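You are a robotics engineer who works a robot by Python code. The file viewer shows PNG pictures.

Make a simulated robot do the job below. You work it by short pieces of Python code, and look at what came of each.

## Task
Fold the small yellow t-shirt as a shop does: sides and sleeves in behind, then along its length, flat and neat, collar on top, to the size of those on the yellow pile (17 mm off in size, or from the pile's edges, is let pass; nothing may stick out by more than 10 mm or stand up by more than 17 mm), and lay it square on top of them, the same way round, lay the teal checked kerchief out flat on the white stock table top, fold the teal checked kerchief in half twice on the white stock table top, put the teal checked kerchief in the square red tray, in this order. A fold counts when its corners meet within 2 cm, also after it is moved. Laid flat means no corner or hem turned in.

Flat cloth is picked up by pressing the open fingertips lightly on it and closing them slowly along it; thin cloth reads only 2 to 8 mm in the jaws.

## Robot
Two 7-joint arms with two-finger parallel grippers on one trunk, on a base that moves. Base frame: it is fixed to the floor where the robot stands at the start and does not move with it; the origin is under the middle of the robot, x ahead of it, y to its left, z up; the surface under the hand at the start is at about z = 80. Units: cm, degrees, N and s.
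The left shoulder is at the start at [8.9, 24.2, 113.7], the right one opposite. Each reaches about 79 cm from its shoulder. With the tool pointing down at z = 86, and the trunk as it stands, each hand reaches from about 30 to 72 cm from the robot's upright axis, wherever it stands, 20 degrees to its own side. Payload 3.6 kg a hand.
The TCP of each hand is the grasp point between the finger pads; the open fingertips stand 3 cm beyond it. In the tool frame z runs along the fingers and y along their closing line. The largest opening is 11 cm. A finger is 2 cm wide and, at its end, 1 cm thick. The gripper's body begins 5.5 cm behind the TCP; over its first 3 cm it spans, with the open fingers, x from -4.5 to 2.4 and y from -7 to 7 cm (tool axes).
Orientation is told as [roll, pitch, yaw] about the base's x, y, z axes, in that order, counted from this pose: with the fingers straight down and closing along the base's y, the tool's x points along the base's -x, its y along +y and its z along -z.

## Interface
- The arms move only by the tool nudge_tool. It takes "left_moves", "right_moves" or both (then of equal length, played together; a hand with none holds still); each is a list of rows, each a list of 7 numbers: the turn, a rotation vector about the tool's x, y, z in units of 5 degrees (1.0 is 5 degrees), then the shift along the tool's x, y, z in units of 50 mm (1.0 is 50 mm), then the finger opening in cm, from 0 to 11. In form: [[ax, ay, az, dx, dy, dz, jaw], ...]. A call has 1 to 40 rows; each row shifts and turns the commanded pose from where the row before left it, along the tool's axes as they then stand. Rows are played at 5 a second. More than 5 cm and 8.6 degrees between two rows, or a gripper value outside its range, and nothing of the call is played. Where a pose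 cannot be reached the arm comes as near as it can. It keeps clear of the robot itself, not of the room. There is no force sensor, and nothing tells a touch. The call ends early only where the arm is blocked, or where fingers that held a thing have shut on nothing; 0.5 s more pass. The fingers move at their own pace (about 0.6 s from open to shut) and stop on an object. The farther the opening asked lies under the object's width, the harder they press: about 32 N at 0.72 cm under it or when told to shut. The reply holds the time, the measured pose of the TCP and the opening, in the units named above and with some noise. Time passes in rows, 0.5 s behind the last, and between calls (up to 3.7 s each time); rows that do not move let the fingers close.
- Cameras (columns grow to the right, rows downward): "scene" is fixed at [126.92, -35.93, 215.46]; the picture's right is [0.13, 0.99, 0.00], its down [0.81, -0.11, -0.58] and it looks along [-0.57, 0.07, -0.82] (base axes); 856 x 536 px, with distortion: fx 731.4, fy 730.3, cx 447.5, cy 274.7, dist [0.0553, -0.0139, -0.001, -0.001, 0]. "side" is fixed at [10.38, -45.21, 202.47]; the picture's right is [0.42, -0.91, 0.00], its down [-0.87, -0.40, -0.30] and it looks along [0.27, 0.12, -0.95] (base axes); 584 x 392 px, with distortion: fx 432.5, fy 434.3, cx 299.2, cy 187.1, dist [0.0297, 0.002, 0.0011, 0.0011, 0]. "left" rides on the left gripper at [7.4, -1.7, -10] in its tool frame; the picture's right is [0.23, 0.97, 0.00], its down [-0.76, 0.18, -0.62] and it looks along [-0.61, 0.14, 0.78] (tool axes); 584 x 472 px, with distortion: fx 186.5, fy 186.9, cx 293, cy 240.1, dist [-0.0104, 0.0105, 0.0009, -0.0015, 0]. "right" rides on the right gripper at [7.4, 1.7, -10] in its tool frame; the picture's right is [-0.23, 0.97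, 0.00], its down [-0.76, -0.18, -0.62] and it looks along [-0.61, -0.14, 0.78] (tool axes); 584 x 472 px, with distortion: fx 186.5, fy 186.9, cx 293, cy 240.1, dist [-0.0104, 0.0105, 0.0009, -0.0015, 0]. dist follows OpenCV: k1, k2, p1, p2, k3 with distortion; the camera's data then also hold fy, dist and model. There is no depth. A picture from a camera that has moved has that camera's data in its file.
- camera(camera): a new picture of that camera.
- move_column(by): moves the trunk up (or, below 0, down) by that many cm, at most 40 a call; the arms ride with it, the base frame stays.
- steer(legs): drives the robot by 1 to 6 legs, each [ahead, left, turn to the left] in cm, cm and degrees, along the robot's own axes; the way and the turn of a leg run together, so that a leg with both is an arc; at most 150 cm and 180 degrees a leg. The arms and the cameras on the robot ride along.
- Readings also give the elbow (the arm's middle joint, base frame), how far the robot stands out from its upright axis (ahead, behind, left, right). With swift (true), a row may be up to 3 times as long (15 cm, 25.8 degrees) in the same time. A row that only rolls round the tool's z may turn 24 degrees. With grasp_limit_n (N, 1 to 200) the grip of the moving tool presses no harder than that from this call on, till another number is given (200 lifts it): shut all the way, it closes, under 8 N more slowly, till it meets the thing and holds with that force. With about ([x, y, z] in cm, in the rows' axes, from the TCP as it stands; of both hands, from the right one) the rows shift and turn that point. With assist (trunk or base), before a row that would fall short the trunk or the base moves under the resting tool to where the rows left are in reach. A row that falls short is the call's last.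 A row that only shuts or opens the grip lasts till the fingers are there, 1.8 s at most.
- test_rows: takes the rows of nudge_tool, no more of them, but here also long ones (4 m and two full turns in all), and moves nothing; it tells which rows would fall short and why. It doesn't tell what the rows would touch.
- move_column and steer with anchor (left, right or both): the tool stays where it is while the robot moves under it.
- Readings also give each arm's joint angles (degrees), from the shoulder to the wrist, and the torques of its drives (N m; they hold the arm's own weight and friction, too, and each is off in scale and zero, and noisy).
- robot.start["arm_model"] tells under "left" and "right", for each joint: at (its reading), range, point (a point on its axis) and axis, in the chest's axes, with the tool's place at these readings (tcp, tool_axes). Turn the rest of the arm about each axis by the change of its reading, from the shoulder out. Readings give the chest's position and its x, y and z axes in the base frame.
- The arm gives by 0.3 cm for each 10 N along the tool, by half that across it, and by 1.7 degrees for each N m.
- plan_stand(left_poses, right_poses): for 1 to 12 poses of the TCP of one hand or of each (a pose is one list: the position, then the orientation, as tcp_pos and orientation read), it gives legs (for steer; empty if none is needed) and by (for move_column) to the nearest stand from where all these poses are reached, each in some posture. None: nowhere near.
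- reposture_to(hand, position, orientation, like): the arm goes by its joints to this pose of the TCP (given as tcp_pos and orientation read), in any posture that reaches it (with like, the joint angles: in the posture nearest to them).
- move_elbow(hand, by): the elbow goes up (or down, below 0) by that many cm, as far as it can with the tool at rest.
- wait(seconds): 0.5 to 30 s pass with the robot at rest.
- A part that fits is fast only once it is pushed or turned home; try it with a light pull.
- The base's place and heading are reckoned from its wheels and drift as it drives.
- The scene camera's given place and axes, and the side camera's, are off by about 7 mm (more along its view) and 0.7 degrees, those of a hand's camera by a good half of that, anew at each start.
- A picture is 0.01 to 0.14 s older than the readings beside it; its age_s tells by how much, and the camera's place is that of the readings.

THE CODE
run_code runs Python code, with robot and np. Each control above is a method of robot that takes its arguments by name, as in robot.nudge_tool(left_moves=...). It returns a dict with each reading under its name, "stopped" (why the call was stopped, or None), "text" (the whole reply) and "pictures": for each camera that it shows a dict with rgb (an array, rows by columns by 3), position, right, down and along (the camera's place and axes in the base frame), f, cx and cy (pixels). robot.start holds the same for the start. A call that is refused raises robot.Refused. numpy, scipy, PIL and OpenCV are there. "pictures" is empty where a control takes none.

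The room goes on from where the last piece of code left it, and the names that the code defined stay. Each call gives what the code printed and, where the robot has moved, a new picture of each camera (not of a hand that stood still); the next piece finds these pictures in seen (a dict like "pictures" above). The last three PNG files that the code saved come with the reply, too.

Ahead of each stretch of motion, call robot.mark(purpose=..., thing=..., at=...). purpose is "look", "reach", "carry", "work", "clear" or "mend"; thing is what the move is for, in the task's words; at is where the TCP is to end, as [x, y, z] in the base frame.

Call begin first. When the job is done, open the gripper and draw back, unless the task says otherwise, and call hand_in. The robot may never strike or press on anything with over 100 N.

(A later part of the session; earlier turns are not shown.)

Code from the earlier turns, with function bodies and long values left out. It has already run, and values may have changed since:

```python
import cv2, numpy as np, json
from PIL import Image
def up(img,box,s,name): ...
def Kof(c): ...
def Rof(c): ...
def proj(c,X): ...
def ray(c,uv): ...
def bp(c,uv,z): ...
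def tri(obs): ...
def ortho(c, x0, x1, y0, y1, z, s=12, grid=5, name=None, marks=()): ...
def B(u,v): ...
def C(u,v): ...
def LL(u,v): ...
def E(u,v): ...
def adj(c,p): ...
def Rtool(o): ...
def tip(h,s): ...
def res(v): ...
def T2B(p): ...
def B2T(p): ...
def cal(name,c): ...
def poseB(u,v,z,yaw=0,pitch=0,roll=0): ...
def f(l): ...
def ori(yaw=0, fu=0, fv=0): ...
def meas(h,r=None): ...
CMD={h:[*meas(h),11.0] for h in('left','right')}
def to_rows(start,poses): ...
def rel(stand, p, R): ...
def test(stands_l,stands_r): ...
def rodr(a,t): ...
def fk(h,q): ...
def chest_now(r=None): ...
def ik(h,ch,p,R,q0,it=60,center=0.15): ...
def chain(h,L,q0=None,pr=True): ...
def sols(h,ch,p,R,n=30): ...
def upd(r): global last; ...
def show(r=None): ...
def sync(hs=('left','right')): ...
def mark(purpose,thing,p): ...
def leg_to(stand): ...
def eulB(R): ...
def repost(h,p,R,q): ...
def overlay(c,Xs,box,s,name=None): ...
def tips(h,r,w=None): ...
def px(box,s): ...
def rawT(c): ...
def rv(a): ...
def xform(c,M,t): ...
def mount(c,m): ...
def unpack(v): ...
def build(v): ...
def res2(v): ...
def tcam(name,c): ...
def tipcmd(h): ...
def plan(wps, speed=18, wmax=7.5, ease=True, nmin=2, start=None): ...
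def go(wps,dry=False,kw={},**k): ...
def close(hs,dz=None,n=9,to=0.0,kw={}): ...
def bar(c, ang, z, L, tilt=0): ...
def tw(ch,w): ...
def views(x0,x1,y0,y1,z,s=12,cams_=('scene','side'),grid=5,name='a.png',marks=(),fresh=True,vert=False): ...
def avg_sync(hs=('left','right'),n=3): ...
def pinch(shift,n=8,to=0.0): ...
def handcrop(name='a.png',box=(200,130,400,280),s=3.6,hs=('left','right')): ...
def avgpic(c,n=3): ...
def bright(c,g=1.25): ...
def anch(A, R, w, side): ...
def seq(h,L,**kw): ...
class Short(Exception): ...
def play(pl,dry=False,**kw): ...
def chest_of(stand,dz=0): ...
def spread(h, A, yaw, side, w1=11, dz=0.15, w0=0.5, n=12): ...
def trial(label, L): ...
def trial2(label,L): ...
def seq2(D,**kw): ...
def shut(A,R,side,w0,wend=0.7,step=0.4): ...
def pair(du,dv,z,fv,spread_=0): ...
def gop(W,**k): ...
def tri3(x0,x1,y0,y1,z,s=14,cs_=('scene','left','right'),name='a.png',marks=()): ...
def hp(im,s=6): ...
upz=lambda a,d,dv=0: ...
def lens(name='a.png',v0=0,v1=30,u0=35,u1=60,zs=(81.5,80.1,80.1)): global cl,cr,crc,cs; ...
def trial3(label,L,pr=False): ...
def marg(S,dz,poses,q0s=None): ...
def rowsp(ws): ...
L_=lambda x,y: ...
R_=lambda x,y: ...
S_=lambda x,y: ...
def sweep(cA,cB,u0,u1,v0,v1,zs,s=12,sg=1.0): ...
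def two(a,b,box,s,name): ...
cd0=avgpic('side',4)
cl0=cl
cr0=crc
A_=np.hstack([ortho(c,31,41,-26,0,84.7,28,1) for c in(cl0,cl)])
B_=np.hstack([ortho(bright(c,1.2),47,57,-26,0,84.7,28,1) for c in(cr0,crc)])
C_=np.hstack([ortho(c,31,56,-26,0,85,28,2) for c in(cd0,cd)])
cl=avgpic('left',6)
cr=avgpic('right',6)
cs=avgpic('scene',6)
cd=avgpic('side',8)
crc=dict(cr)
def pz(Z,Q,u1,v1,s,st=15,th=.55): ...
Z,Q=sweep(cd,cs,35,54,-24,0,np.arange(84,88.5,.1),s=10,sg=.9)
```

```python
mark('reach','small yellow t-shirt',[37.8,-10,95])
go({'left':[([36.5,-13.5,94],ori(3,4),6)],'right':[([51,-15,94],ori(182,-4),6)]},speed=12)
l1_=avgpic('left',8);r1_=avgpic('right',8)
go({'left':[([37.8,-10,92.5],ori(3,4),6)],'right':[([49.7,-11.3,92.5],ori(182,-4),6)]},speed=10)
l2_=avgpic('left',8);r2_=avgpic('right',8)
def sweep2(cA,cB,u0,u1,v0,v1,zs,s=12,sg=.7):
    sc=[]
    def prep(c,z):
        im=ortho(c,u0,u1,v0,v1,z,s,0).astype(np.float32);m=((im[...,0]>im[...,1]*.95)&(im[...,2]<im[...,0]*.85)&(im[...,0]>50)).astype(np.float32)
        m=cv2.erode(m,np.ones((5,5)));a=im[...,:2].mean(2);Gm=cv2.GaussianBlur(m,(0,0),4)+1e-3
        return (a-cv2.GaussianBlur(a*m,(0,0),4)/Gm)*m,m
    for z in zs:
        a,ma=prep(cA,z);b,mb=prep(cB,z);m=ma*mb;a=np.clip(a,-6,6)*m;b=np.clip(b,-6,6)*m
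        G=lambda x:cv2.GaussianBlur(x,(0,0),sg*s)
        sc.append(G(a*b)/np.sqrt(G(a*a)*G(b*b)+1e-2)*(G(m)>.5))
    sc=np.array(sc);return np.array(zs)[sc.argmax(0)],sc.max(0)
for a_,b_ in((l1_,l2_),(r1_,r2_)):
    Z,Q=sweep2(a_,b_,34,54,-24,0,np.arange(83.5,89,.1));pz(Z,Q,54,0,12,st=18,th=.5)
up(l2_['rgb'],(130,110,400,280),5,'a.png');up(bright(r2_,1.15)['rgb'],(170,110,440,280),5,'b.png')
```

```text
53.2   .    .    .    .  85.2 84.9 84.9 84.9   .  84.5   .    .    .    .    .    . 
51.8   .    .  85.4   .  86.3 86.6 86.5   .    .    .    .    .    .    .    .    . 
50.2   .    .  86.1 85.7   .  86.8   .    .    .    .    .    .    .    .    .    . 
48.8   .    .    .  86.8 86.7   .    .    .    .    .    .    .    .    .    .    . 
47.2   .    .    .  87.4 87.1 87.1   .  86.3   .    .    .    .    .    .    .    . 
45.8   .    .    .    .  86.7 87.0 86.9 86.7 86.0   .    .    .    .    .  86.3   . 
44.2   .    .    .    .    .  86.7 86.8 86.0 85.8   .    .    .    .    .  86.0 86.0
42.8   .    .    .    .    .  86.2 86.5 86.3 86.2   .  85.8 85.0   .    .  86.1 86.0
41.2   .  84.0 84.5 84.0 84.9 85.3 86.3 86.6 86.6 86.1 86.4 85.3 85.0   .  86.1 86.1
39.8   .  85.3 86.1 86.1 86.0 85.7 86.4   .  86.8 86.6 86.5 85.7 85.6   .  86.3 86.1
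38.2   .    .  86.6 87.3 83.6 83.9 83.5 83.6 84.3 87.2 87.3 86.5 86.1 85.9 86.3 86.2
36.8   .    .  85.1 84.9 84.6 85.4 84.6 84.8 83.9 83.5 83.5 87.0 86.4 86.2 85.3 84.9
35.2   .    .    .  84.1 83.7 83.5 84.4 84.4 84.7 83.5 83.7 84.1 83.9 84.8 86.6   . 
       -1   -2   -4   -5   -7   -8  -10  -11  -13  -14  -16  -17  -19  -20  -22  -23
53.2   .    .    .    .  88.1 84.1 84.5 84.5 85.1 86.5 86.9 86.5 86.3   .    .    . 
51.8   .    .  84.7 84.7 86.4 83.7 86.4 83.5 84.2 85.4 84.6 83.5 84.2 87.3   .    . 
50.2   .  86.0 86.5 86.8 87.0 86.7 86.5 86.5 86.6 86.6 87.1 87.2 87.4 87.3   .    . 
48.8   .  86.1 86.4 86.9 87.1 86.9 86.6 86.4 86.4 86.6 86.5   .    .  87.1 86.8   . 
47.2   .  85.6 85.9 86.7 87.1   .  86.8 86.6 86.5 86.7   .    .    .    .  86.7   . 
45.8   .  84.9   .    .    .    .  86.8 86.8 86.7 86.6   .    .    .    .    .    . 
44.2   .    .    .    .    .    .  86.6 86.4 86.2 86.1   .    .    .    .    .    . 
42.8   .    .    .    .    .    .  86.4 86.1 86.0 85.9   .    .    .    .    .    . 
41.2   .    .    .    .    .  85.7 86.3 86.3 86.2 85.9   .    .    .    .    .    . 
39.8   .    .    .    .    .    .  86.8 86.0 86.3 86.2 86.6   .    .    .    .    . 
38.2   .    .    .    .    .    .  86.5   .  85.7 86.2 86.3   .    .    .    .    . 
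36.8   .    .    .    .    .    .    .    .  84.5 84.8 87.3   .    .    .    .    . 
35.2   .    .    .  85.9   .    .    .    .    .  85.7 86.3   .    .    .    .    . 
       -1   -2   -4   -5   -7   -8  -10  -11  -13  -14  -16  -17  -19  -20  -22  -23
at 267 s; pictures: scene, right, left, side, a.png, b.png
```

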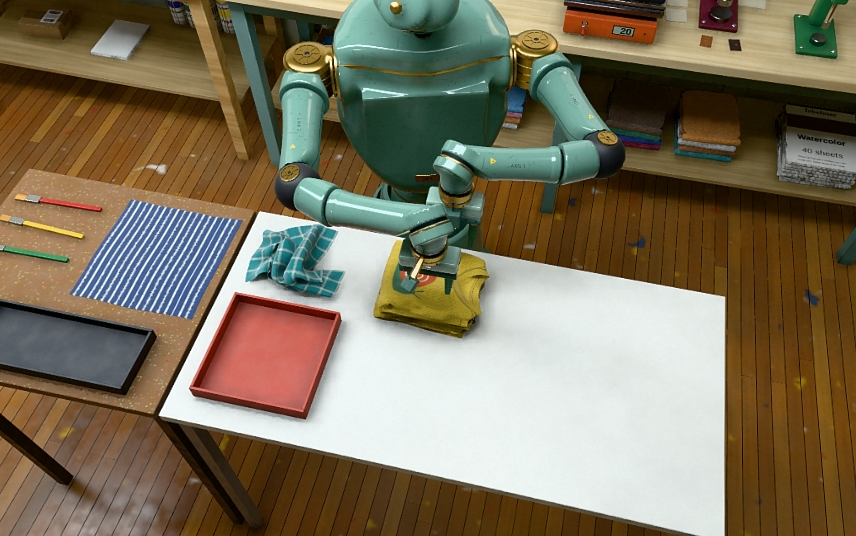

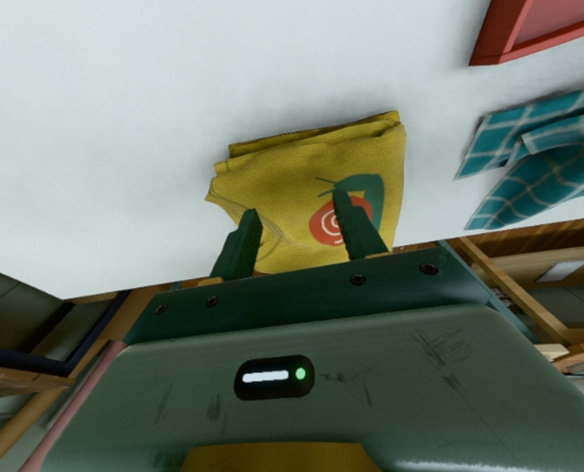

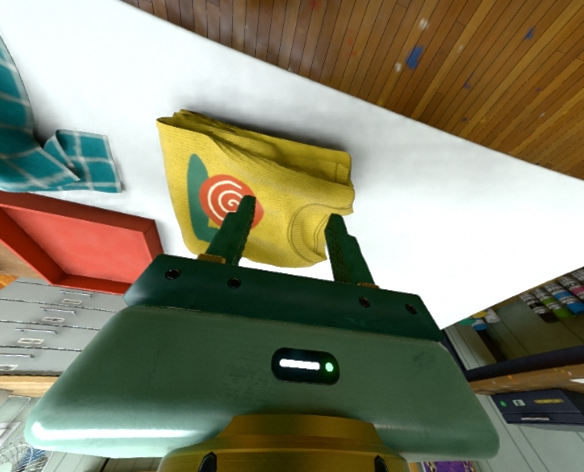

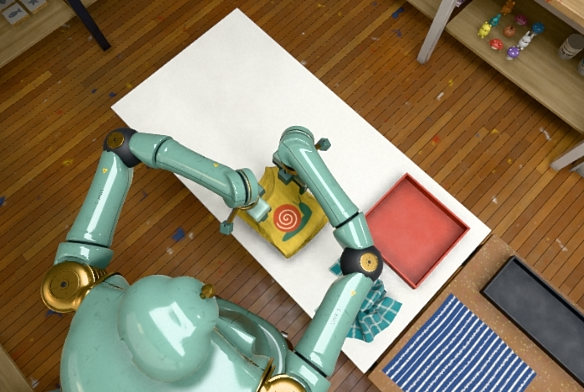

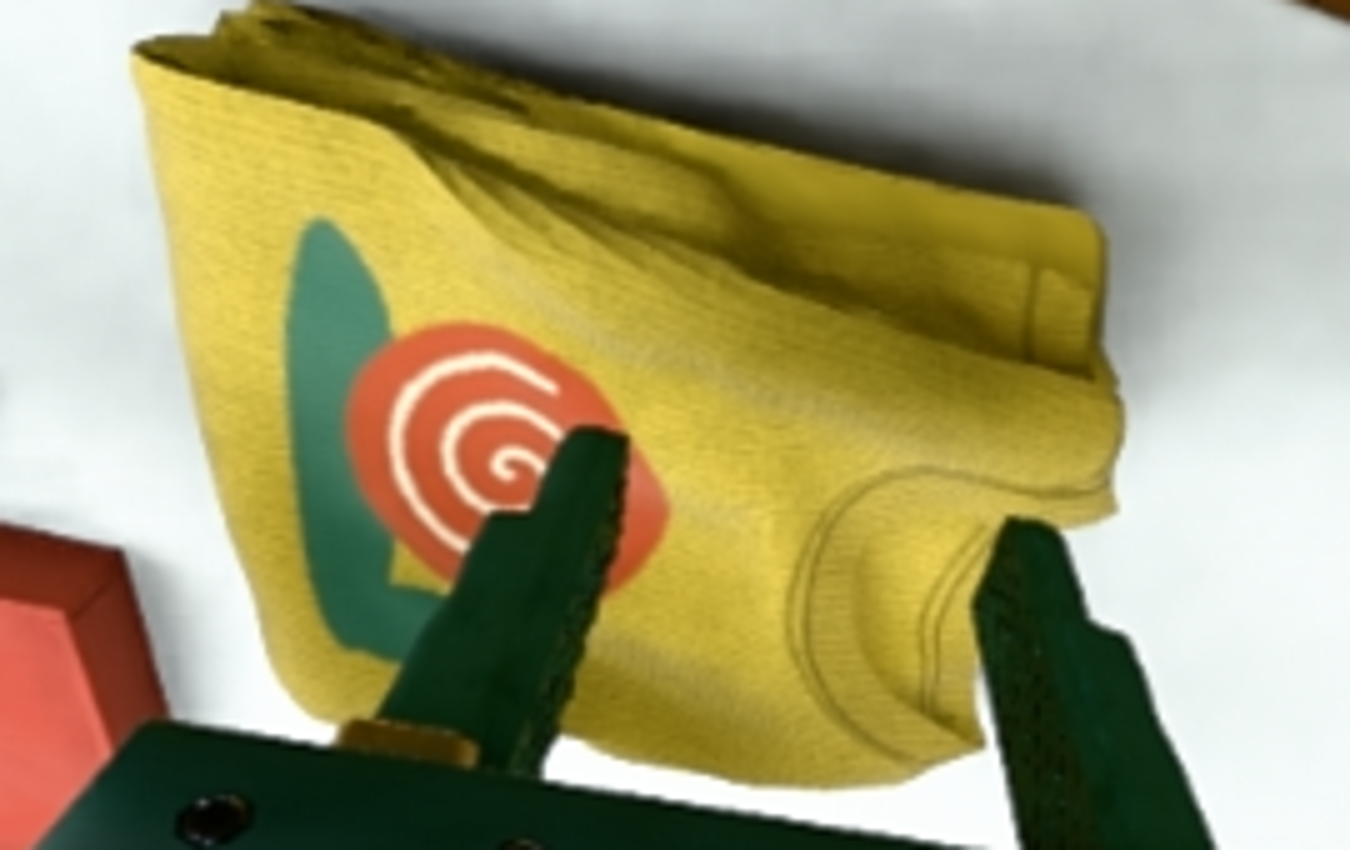

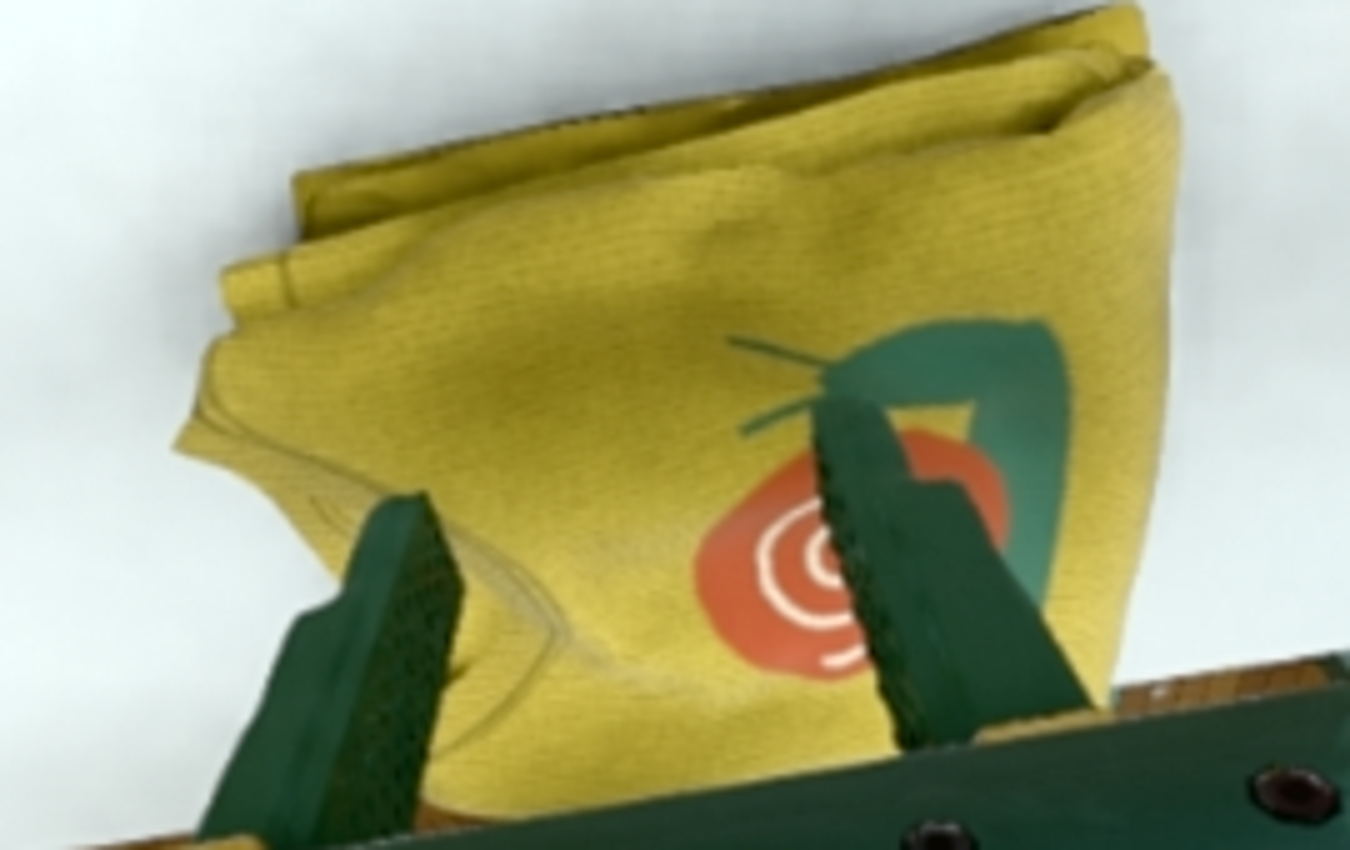

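```python
mark('work','small yellow t-shirt',[37.6,-10,88.3])
RL=ori(3,2);RR=ori(182,-3)
go({'left':[([37.6,-9.8,88],RL,6),([37.6,-9.8,85.1],RL,6)],'right':[([48.9,-12,88],RR,10),([48.9,-12,85.3],RR,10)]},speed=7)
for h in('left','right'): print(h,(meas(h)[0]-CMD[h][0]).round(2))
handcrop('a.png',box=(150,130,440,280),s=2.6)
go({'left':[([37.6,-9.8,87.6],),([37.7,-13.2,87.7],),([37.7,-13.3,85.2],)],'right':[([48.9,-12,87.7],None,9.5),([48.7,-11.8,87.8],None,4),([48.7,-11.8,85.45],None,3.6)]},speed=7)
for h in('left','right'): print(h,(meas(h)[0]-CMD[h][0]).round(2))
mark('clear','small yellow t-shirt',[37.8,-10,95])
go({'left':[([37.7,-13.3,88],),([37.8,-10,92.5],ori(3,4),6)],'right':[([48.7,-11.8,88],),([49.7,-11.3,92.5],ori(182,-4),6)]},speed=10)
l3_=avgpic('left',8);r3_=avgpic('right',8);cs=avgpic('scene',6)
two(l2_,l3_,(130,100,400,280),4,'b.png');two(bright(r2_,1.15),bright(r3_,1.15),(170,100,440,280),4,'c.png')
```

```text
left [-0.06 -0.03  0.12]
right [-0.07  0.07  0.14]
left [-0.09 -0.02  0.06]
right [-0.04  0.05  0.07]
at 275 s; pictures: scene, side, a.png, b.png, c.png
```

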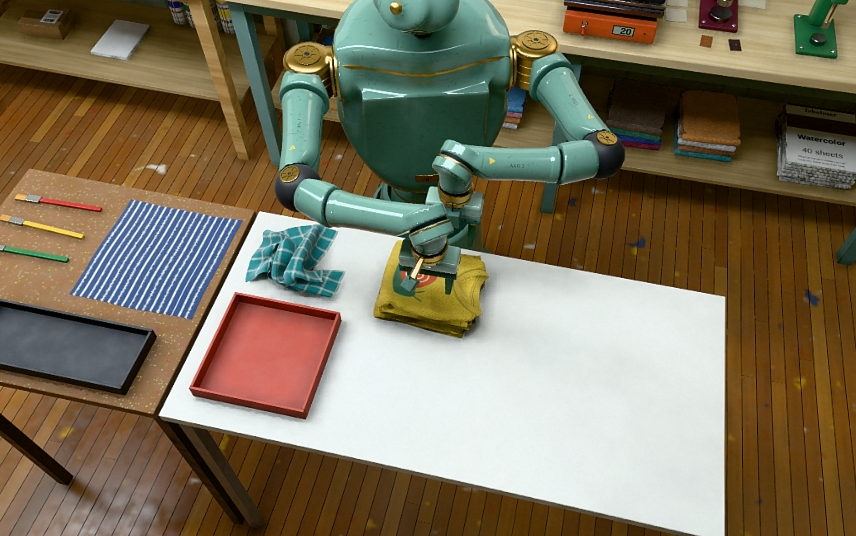

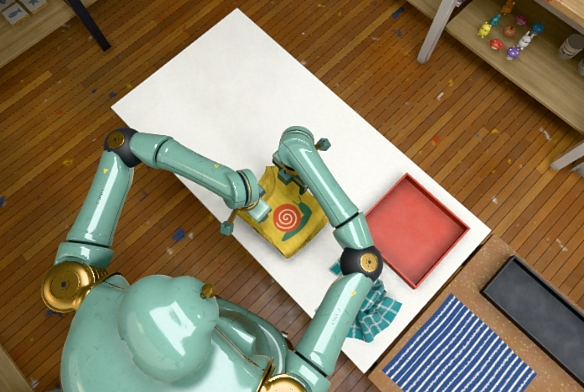

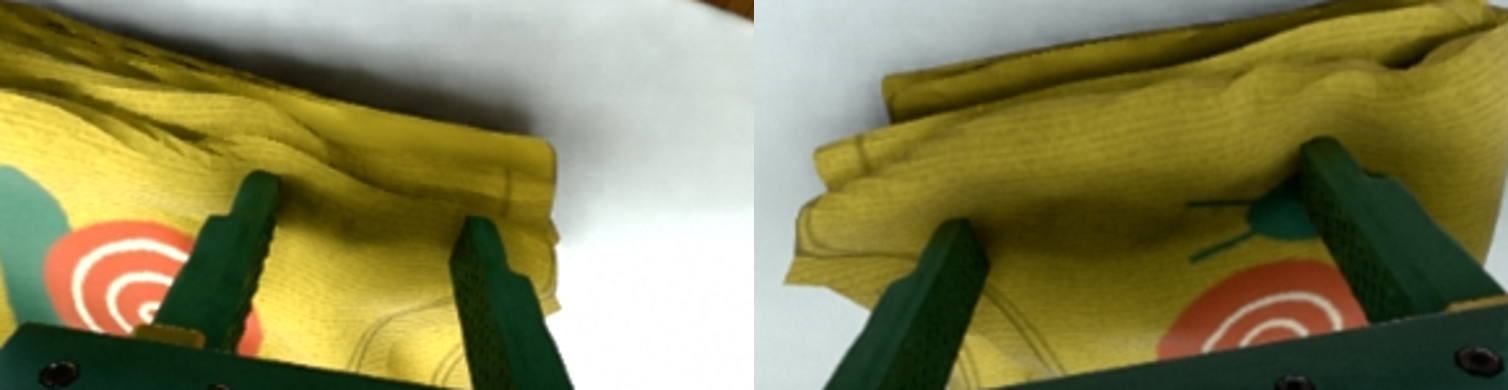

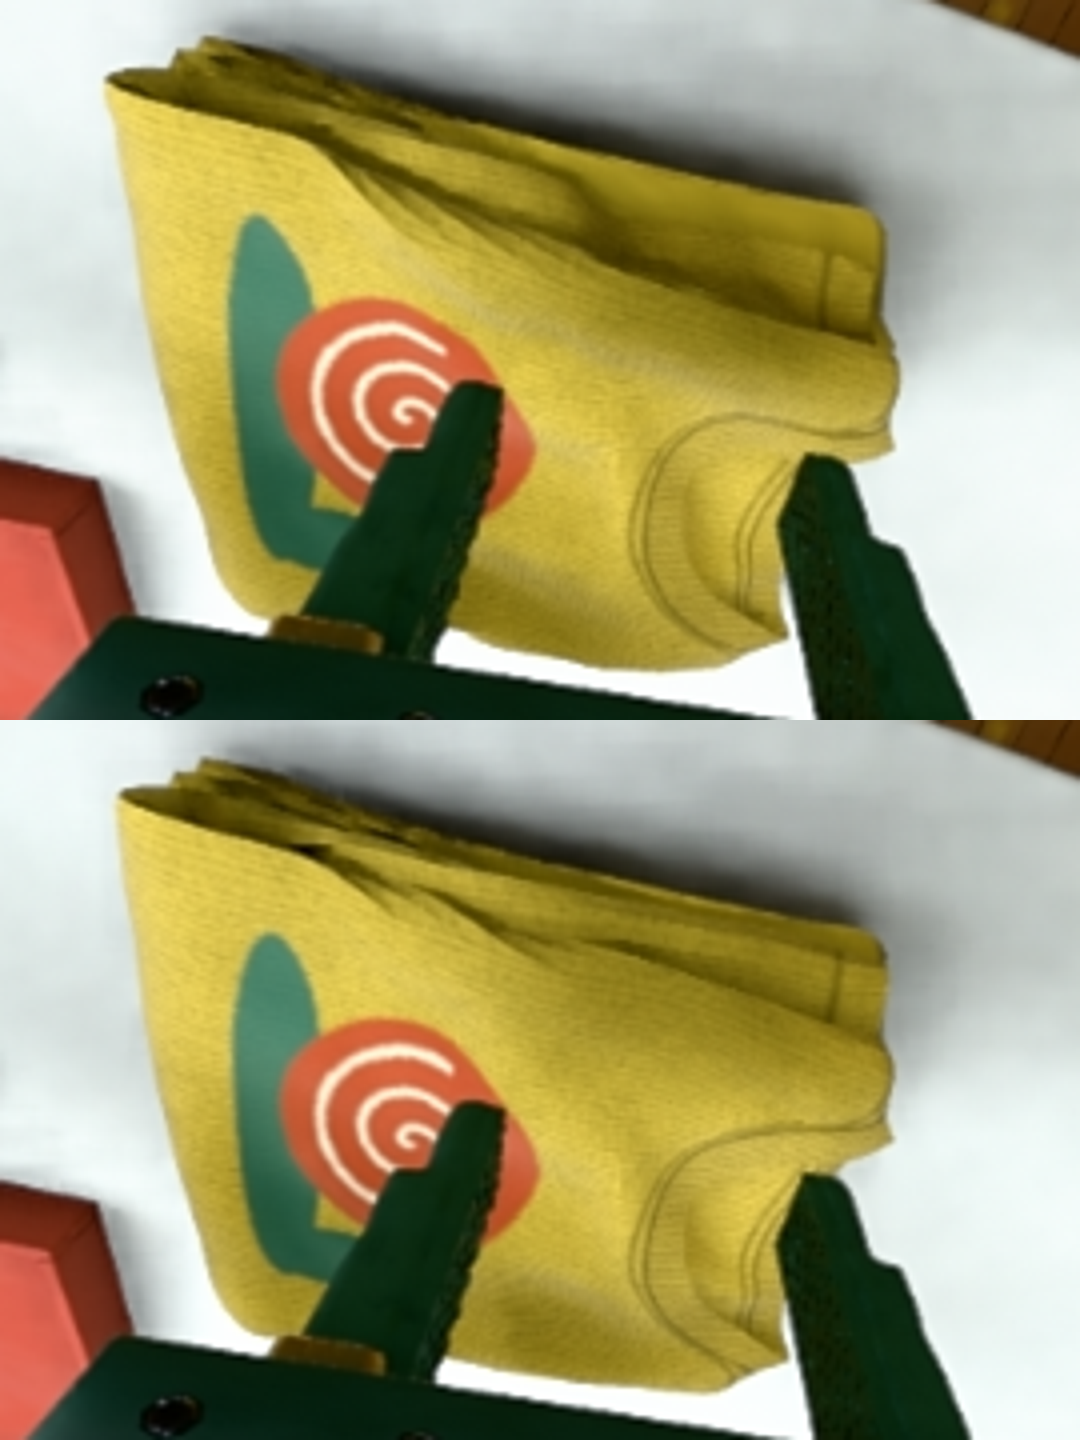

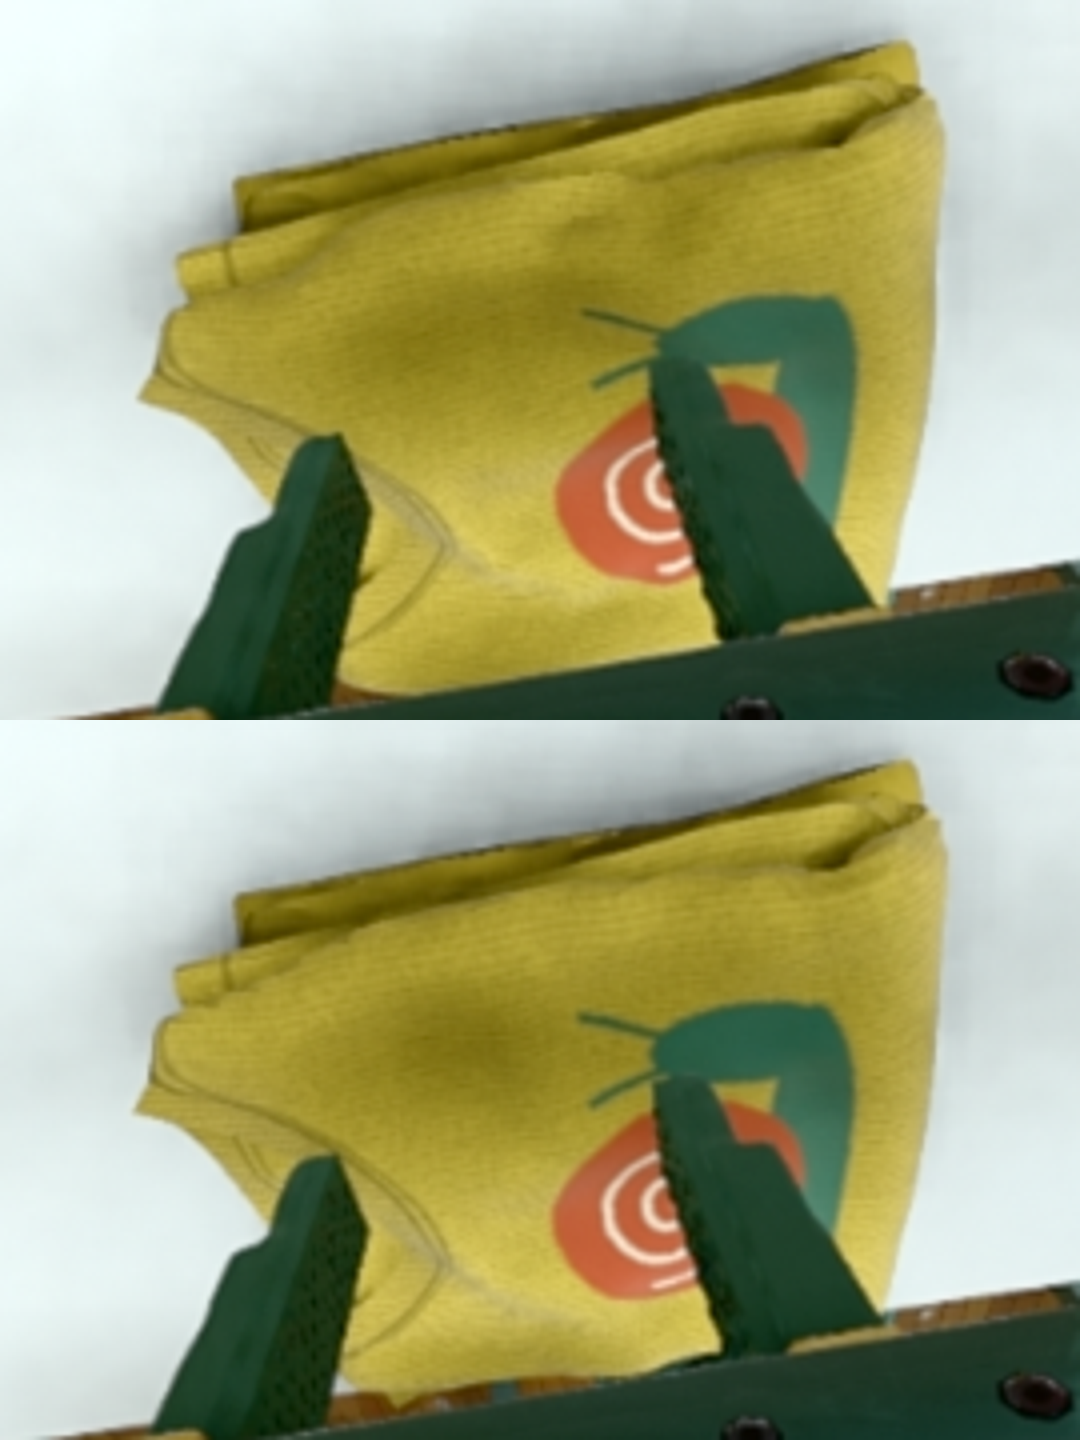

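```python
mark('clear','small yellow t-shirt',[36.5,-13.5,97])
go({'left':[([36.5,-13.5,94],ori(3,4),6)],'right':[([51,-15,94],ori(182,-4),6)]},speed=10)
l4_=avgpic('left',8);r4_=avgpic('right',8)
for a_,b_ in((l3_,l4_),(r3_,r4_)):
    Z,Q=sweep2(a_,b_,34,54,-24,0,np.arange(83.5,89,.1));pz(Z,Q,54,0,12,st=18,th=.5)
cd=avgpic('side',8);cs=avgpic('scene',6)
r4c=dict(r4_);r4c['position']=r4_['position']+np.array([0.4,-0.8,-0.1])
Image.fromarray(np.hstack([ortho(l4_,31,56,-26,1,84.6,27,1),ortho(bright(r4c,1.15),31,56,-26,1,84.8,27,1)])).save('a.png')
ortho(cd,31,56,-26,1,85.3,36,1,name='b.png')
up(cs['rgb'],(365,235,505,345),10,'c.png')
```

```text
53.2   .    .    .    .    .  85.2 84.9 84.9   .  84.9   .    .    .    .    .    . 
51.8   .    .  85.4   .  86.2 86.1   .    .    .    .    .    .    .    .    .    . 
50.2   .    .  85.7 85.3 85.7 86.2   .    .    .    .    .    .    .    .    .    . 
48.8   .    .    .  86.2 86.2   .    .    .    .    .    .    .    .    .    .    . 
47.2   .    .    .  86.0 86.6 86.6   .    .  85.5   .    .    .    .    .    .    . 
45.8   .    .    .    .  86.6 86.7 86.7 86.2 86.1   .    .    .    .    .  86.3   . 
44.2   .    .    .    .  86.3 86.7 86.7 85.9 85.9   .    .    .    .    .  86.1 86.1
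42.8   .    .    .    .    .  86.3 86.5 86.2 86.2   .  85.8 84.3   .    .  86.2 86.0
41.2   .    .  84.4 84.0 84.9 85.5 86.1 86.4 86.5 86.0 86.2 85.5 84.5   .  86.0 86.1
39.8   .  84.2 85.3 85.4 85.5 85.5 86.0 86.3 86.5 86.5 86.3 85.5 85.5   .  86.2 86.1
38.2   .    .  85.6 86.1 85.9 85.5 85.5 86.1 86.3 86.5 86.2 85.9 85.8   .  86.3 86.0
36.8   .    .  84.1 85.0 85.5 85.2 85.6 86.0 86.2 86.5 86.4 86.1 85.9 86.1 86.5 84.0
35.2   .    .    .  84.9 84.0 84.0 83.8 83.5 83.8 84.2 84.2 84.7 85.2 85.6 86.7   . 
       -1   -2   -4   -5   -7   -8  -10  -11  -13  -14  -16  -17  -19  -20  -22  -23
53.2   .    .    .    .    .  84.0 84.4 84.4 85.1   .  86.9 86.4 85.9   .    .    . 
51.8   .    .  84.7 85.2 86.3 86.1 86.2 83.7 86.3 86.0 86.1 86.4 84.9 87.2   .    . 
50.2   .  85.8 86.1 86.3 86.3 86.2 86.2 86.3 86.4 86.1 86.3 86.7 86.9 87.1 86.6   . 
48.8   .  85.6 86.0 86.2 86.4 86.1 86.1 86.3 86.3 86.1   .    .    .  86.8 86.7   . 
47.2   .  85.2 85.5 86.2 86.5 86.0 86.2 86.5 86.6 86.7   .    .    .    .  86.6   . 
45.8   .  85.0   .    .    .    .  86.7 86.6 86.6 86.5   .    .    .    .    .    . 
44.2   .    .    .    .    .    .  86.6 86.3 86.2 86.1   .    .    .    .    .    . 
42.8   .    .    .    .    .    .  86.5 86.2 86.0 86.0   .    .    .    .    .    . 
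41.2   .    .    .    .    .  86.0 86.4 86.3 86.2 86.0   .    .    .    .    .    . 
39.8   .    .    .    .    .    .    .  86.1 86.4 86.0 86.1   .    .    .    .    . 
38.2   .    .    .    .  87.8   .  88.3   .  85.8 85.9 85.5   .    .    .    .    . 
36.8   .    .    .    .  86.7   .  86.5   .    .  84.3 84.3   .    .    .    .    . 
35.2   .    .    .  85.3 86.1 84.8 85.0   .  85.4 85.6 85.7   .    .    .    .    . 
       -1   -2   -4   -5   -7   -8  -10  -11  -13  -14  -16  -17  -19  -20  -22  -23
at 276 s; pictures: scene, right, left, side, a.png, b.png, c.png
```

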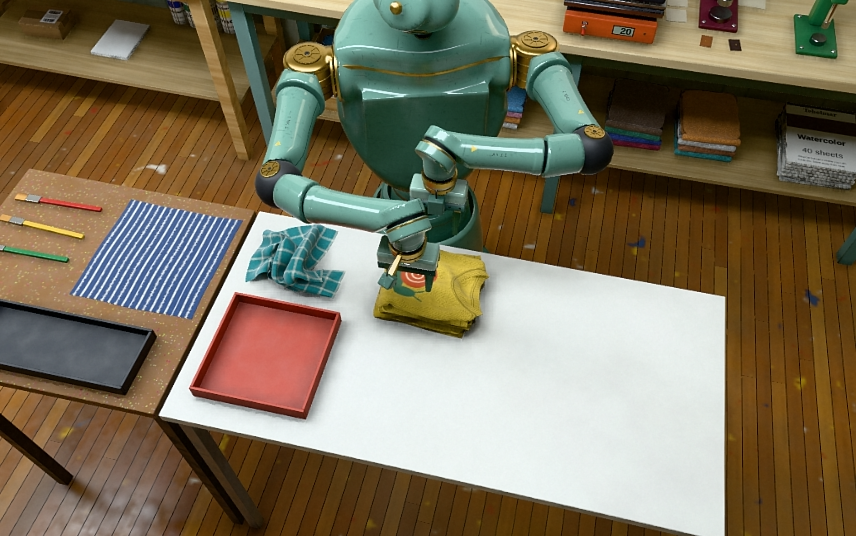

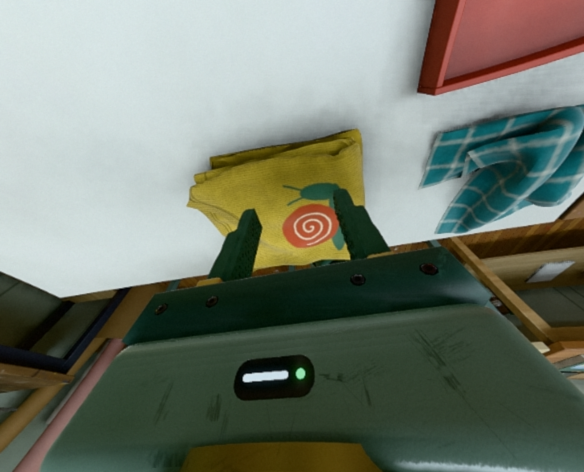

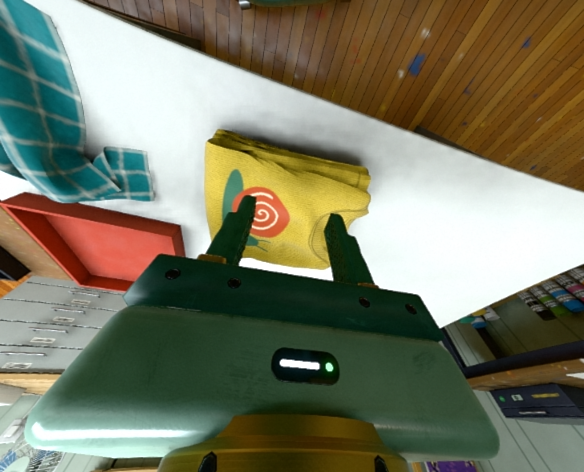

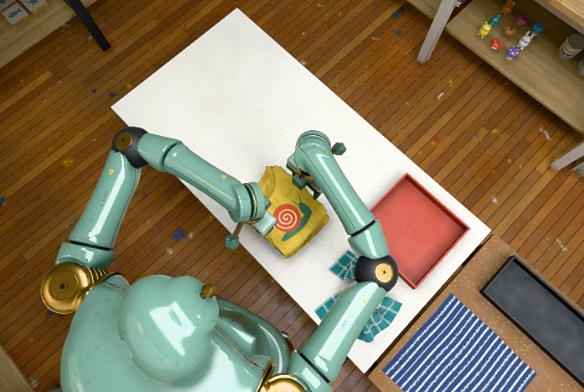

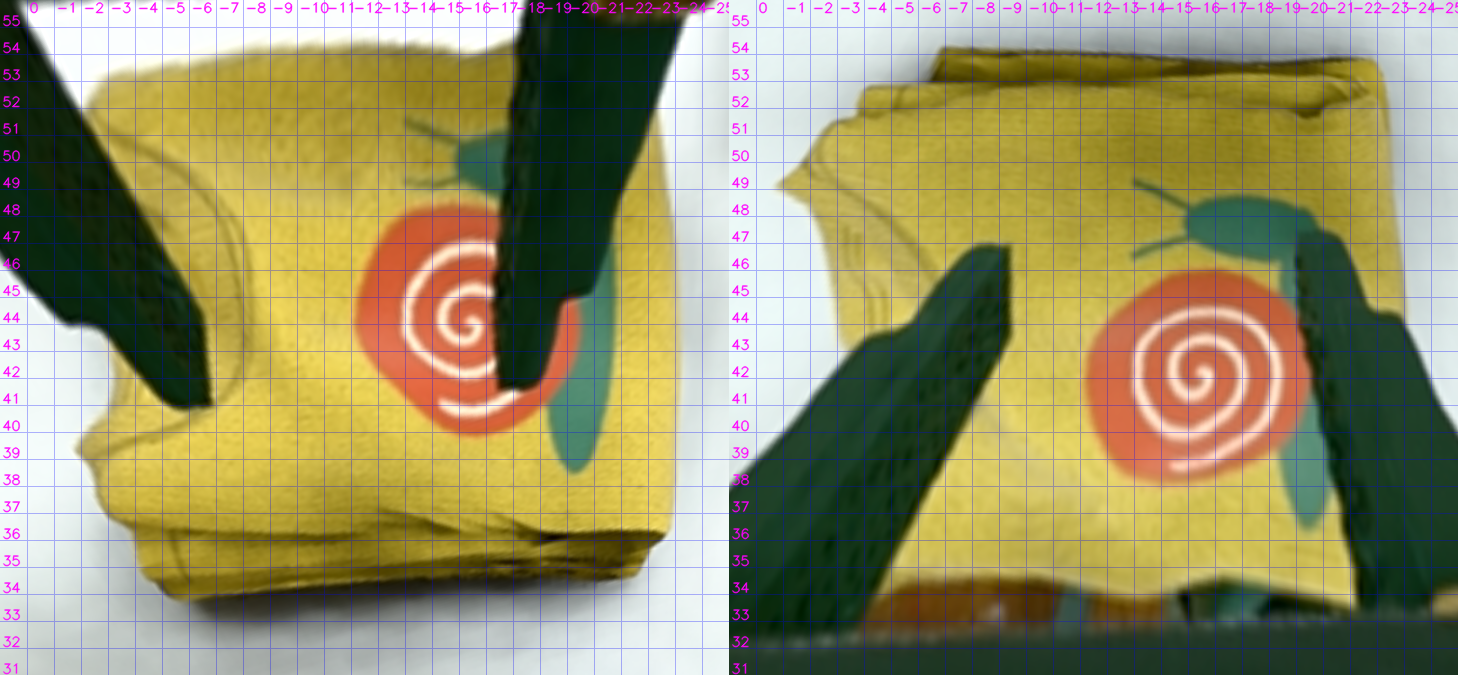

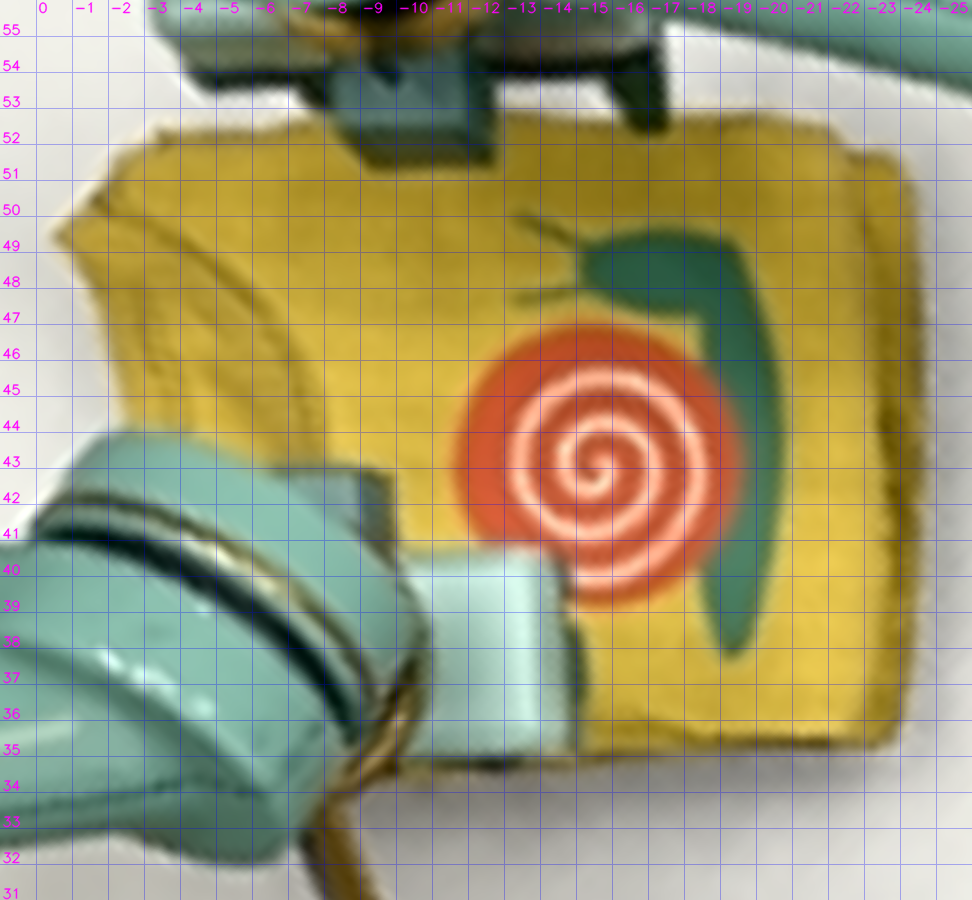

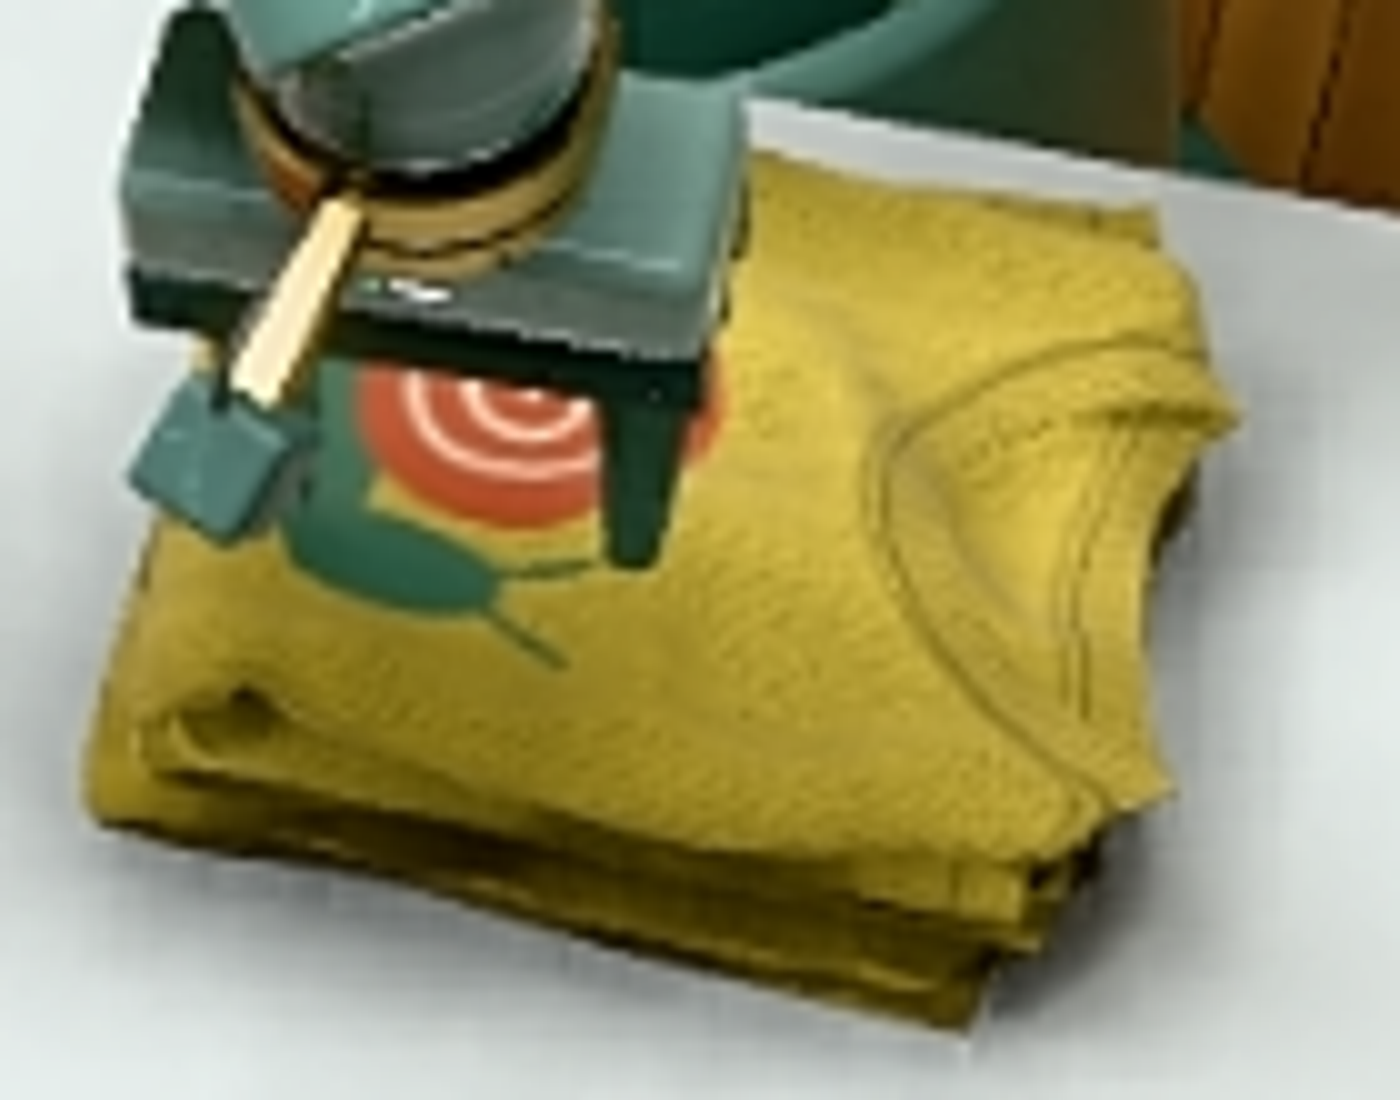

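```python
mark('work','small yellow t-shirt',[36.2,-8,87.6])
RL=ori(3,0);RR=ori(203,-2)
go({'left':[([34.3,-8.2,87.5],RL,4.2),([34.4,-7.9,84.6],RL,4.2)],'right':[([48,-13.6,88.5],RR,11),([48,-13.6,85.2],RR,11)]},speed=10)
for h in('left','right'): print(h,(meas(h)[0]-CMD[h][0]).round(2))
go({'left':[([35.4,-8,84.6],),([36.2,-8.0,84.6],)],'right':[([48.2,-13.6,87],),([51.5,-15,90],ori(190,-6),8)]},speed=5)
handcrop('a.png',box=(150,130,440,280),s=4.5,hs=('left',))
go({'left':[([36.0,-8,85.8],),([36.3,-8.2,88.2],),([38.0,-8.6,88.0],None,4.6),([38.0,-8.6,85.2],None,4.6)]},speed=7)
print((meas('left')[0]-CMD['left'][0]).round(2))
handcrop('b.png',box=(150,130,440,280),s=4.5,hs=('left',))
mark('clear','small yellow t-shirt',[37.8,-10,95])
go({'left':[([38.0,-8.6,88],),([37.8,-10,92.5],ori(3,4),6)],'right':[([51.5,-15,92],),([51,-15,94],ori(182,-4),6)]},speed=10)
l5_=avgpic('left',8);r5_=avgpic('right',8)
two(l3_,l5_,(130,100,400,280),4,'c.png')
```

```text
left [-0.05 -0.03 -0.04]
right [-0.06  0.03  0.22]
[-0.05 -0.05  0.12]
at 285 s; pictures: scene, left, side, a.png, b.png, c.png
```

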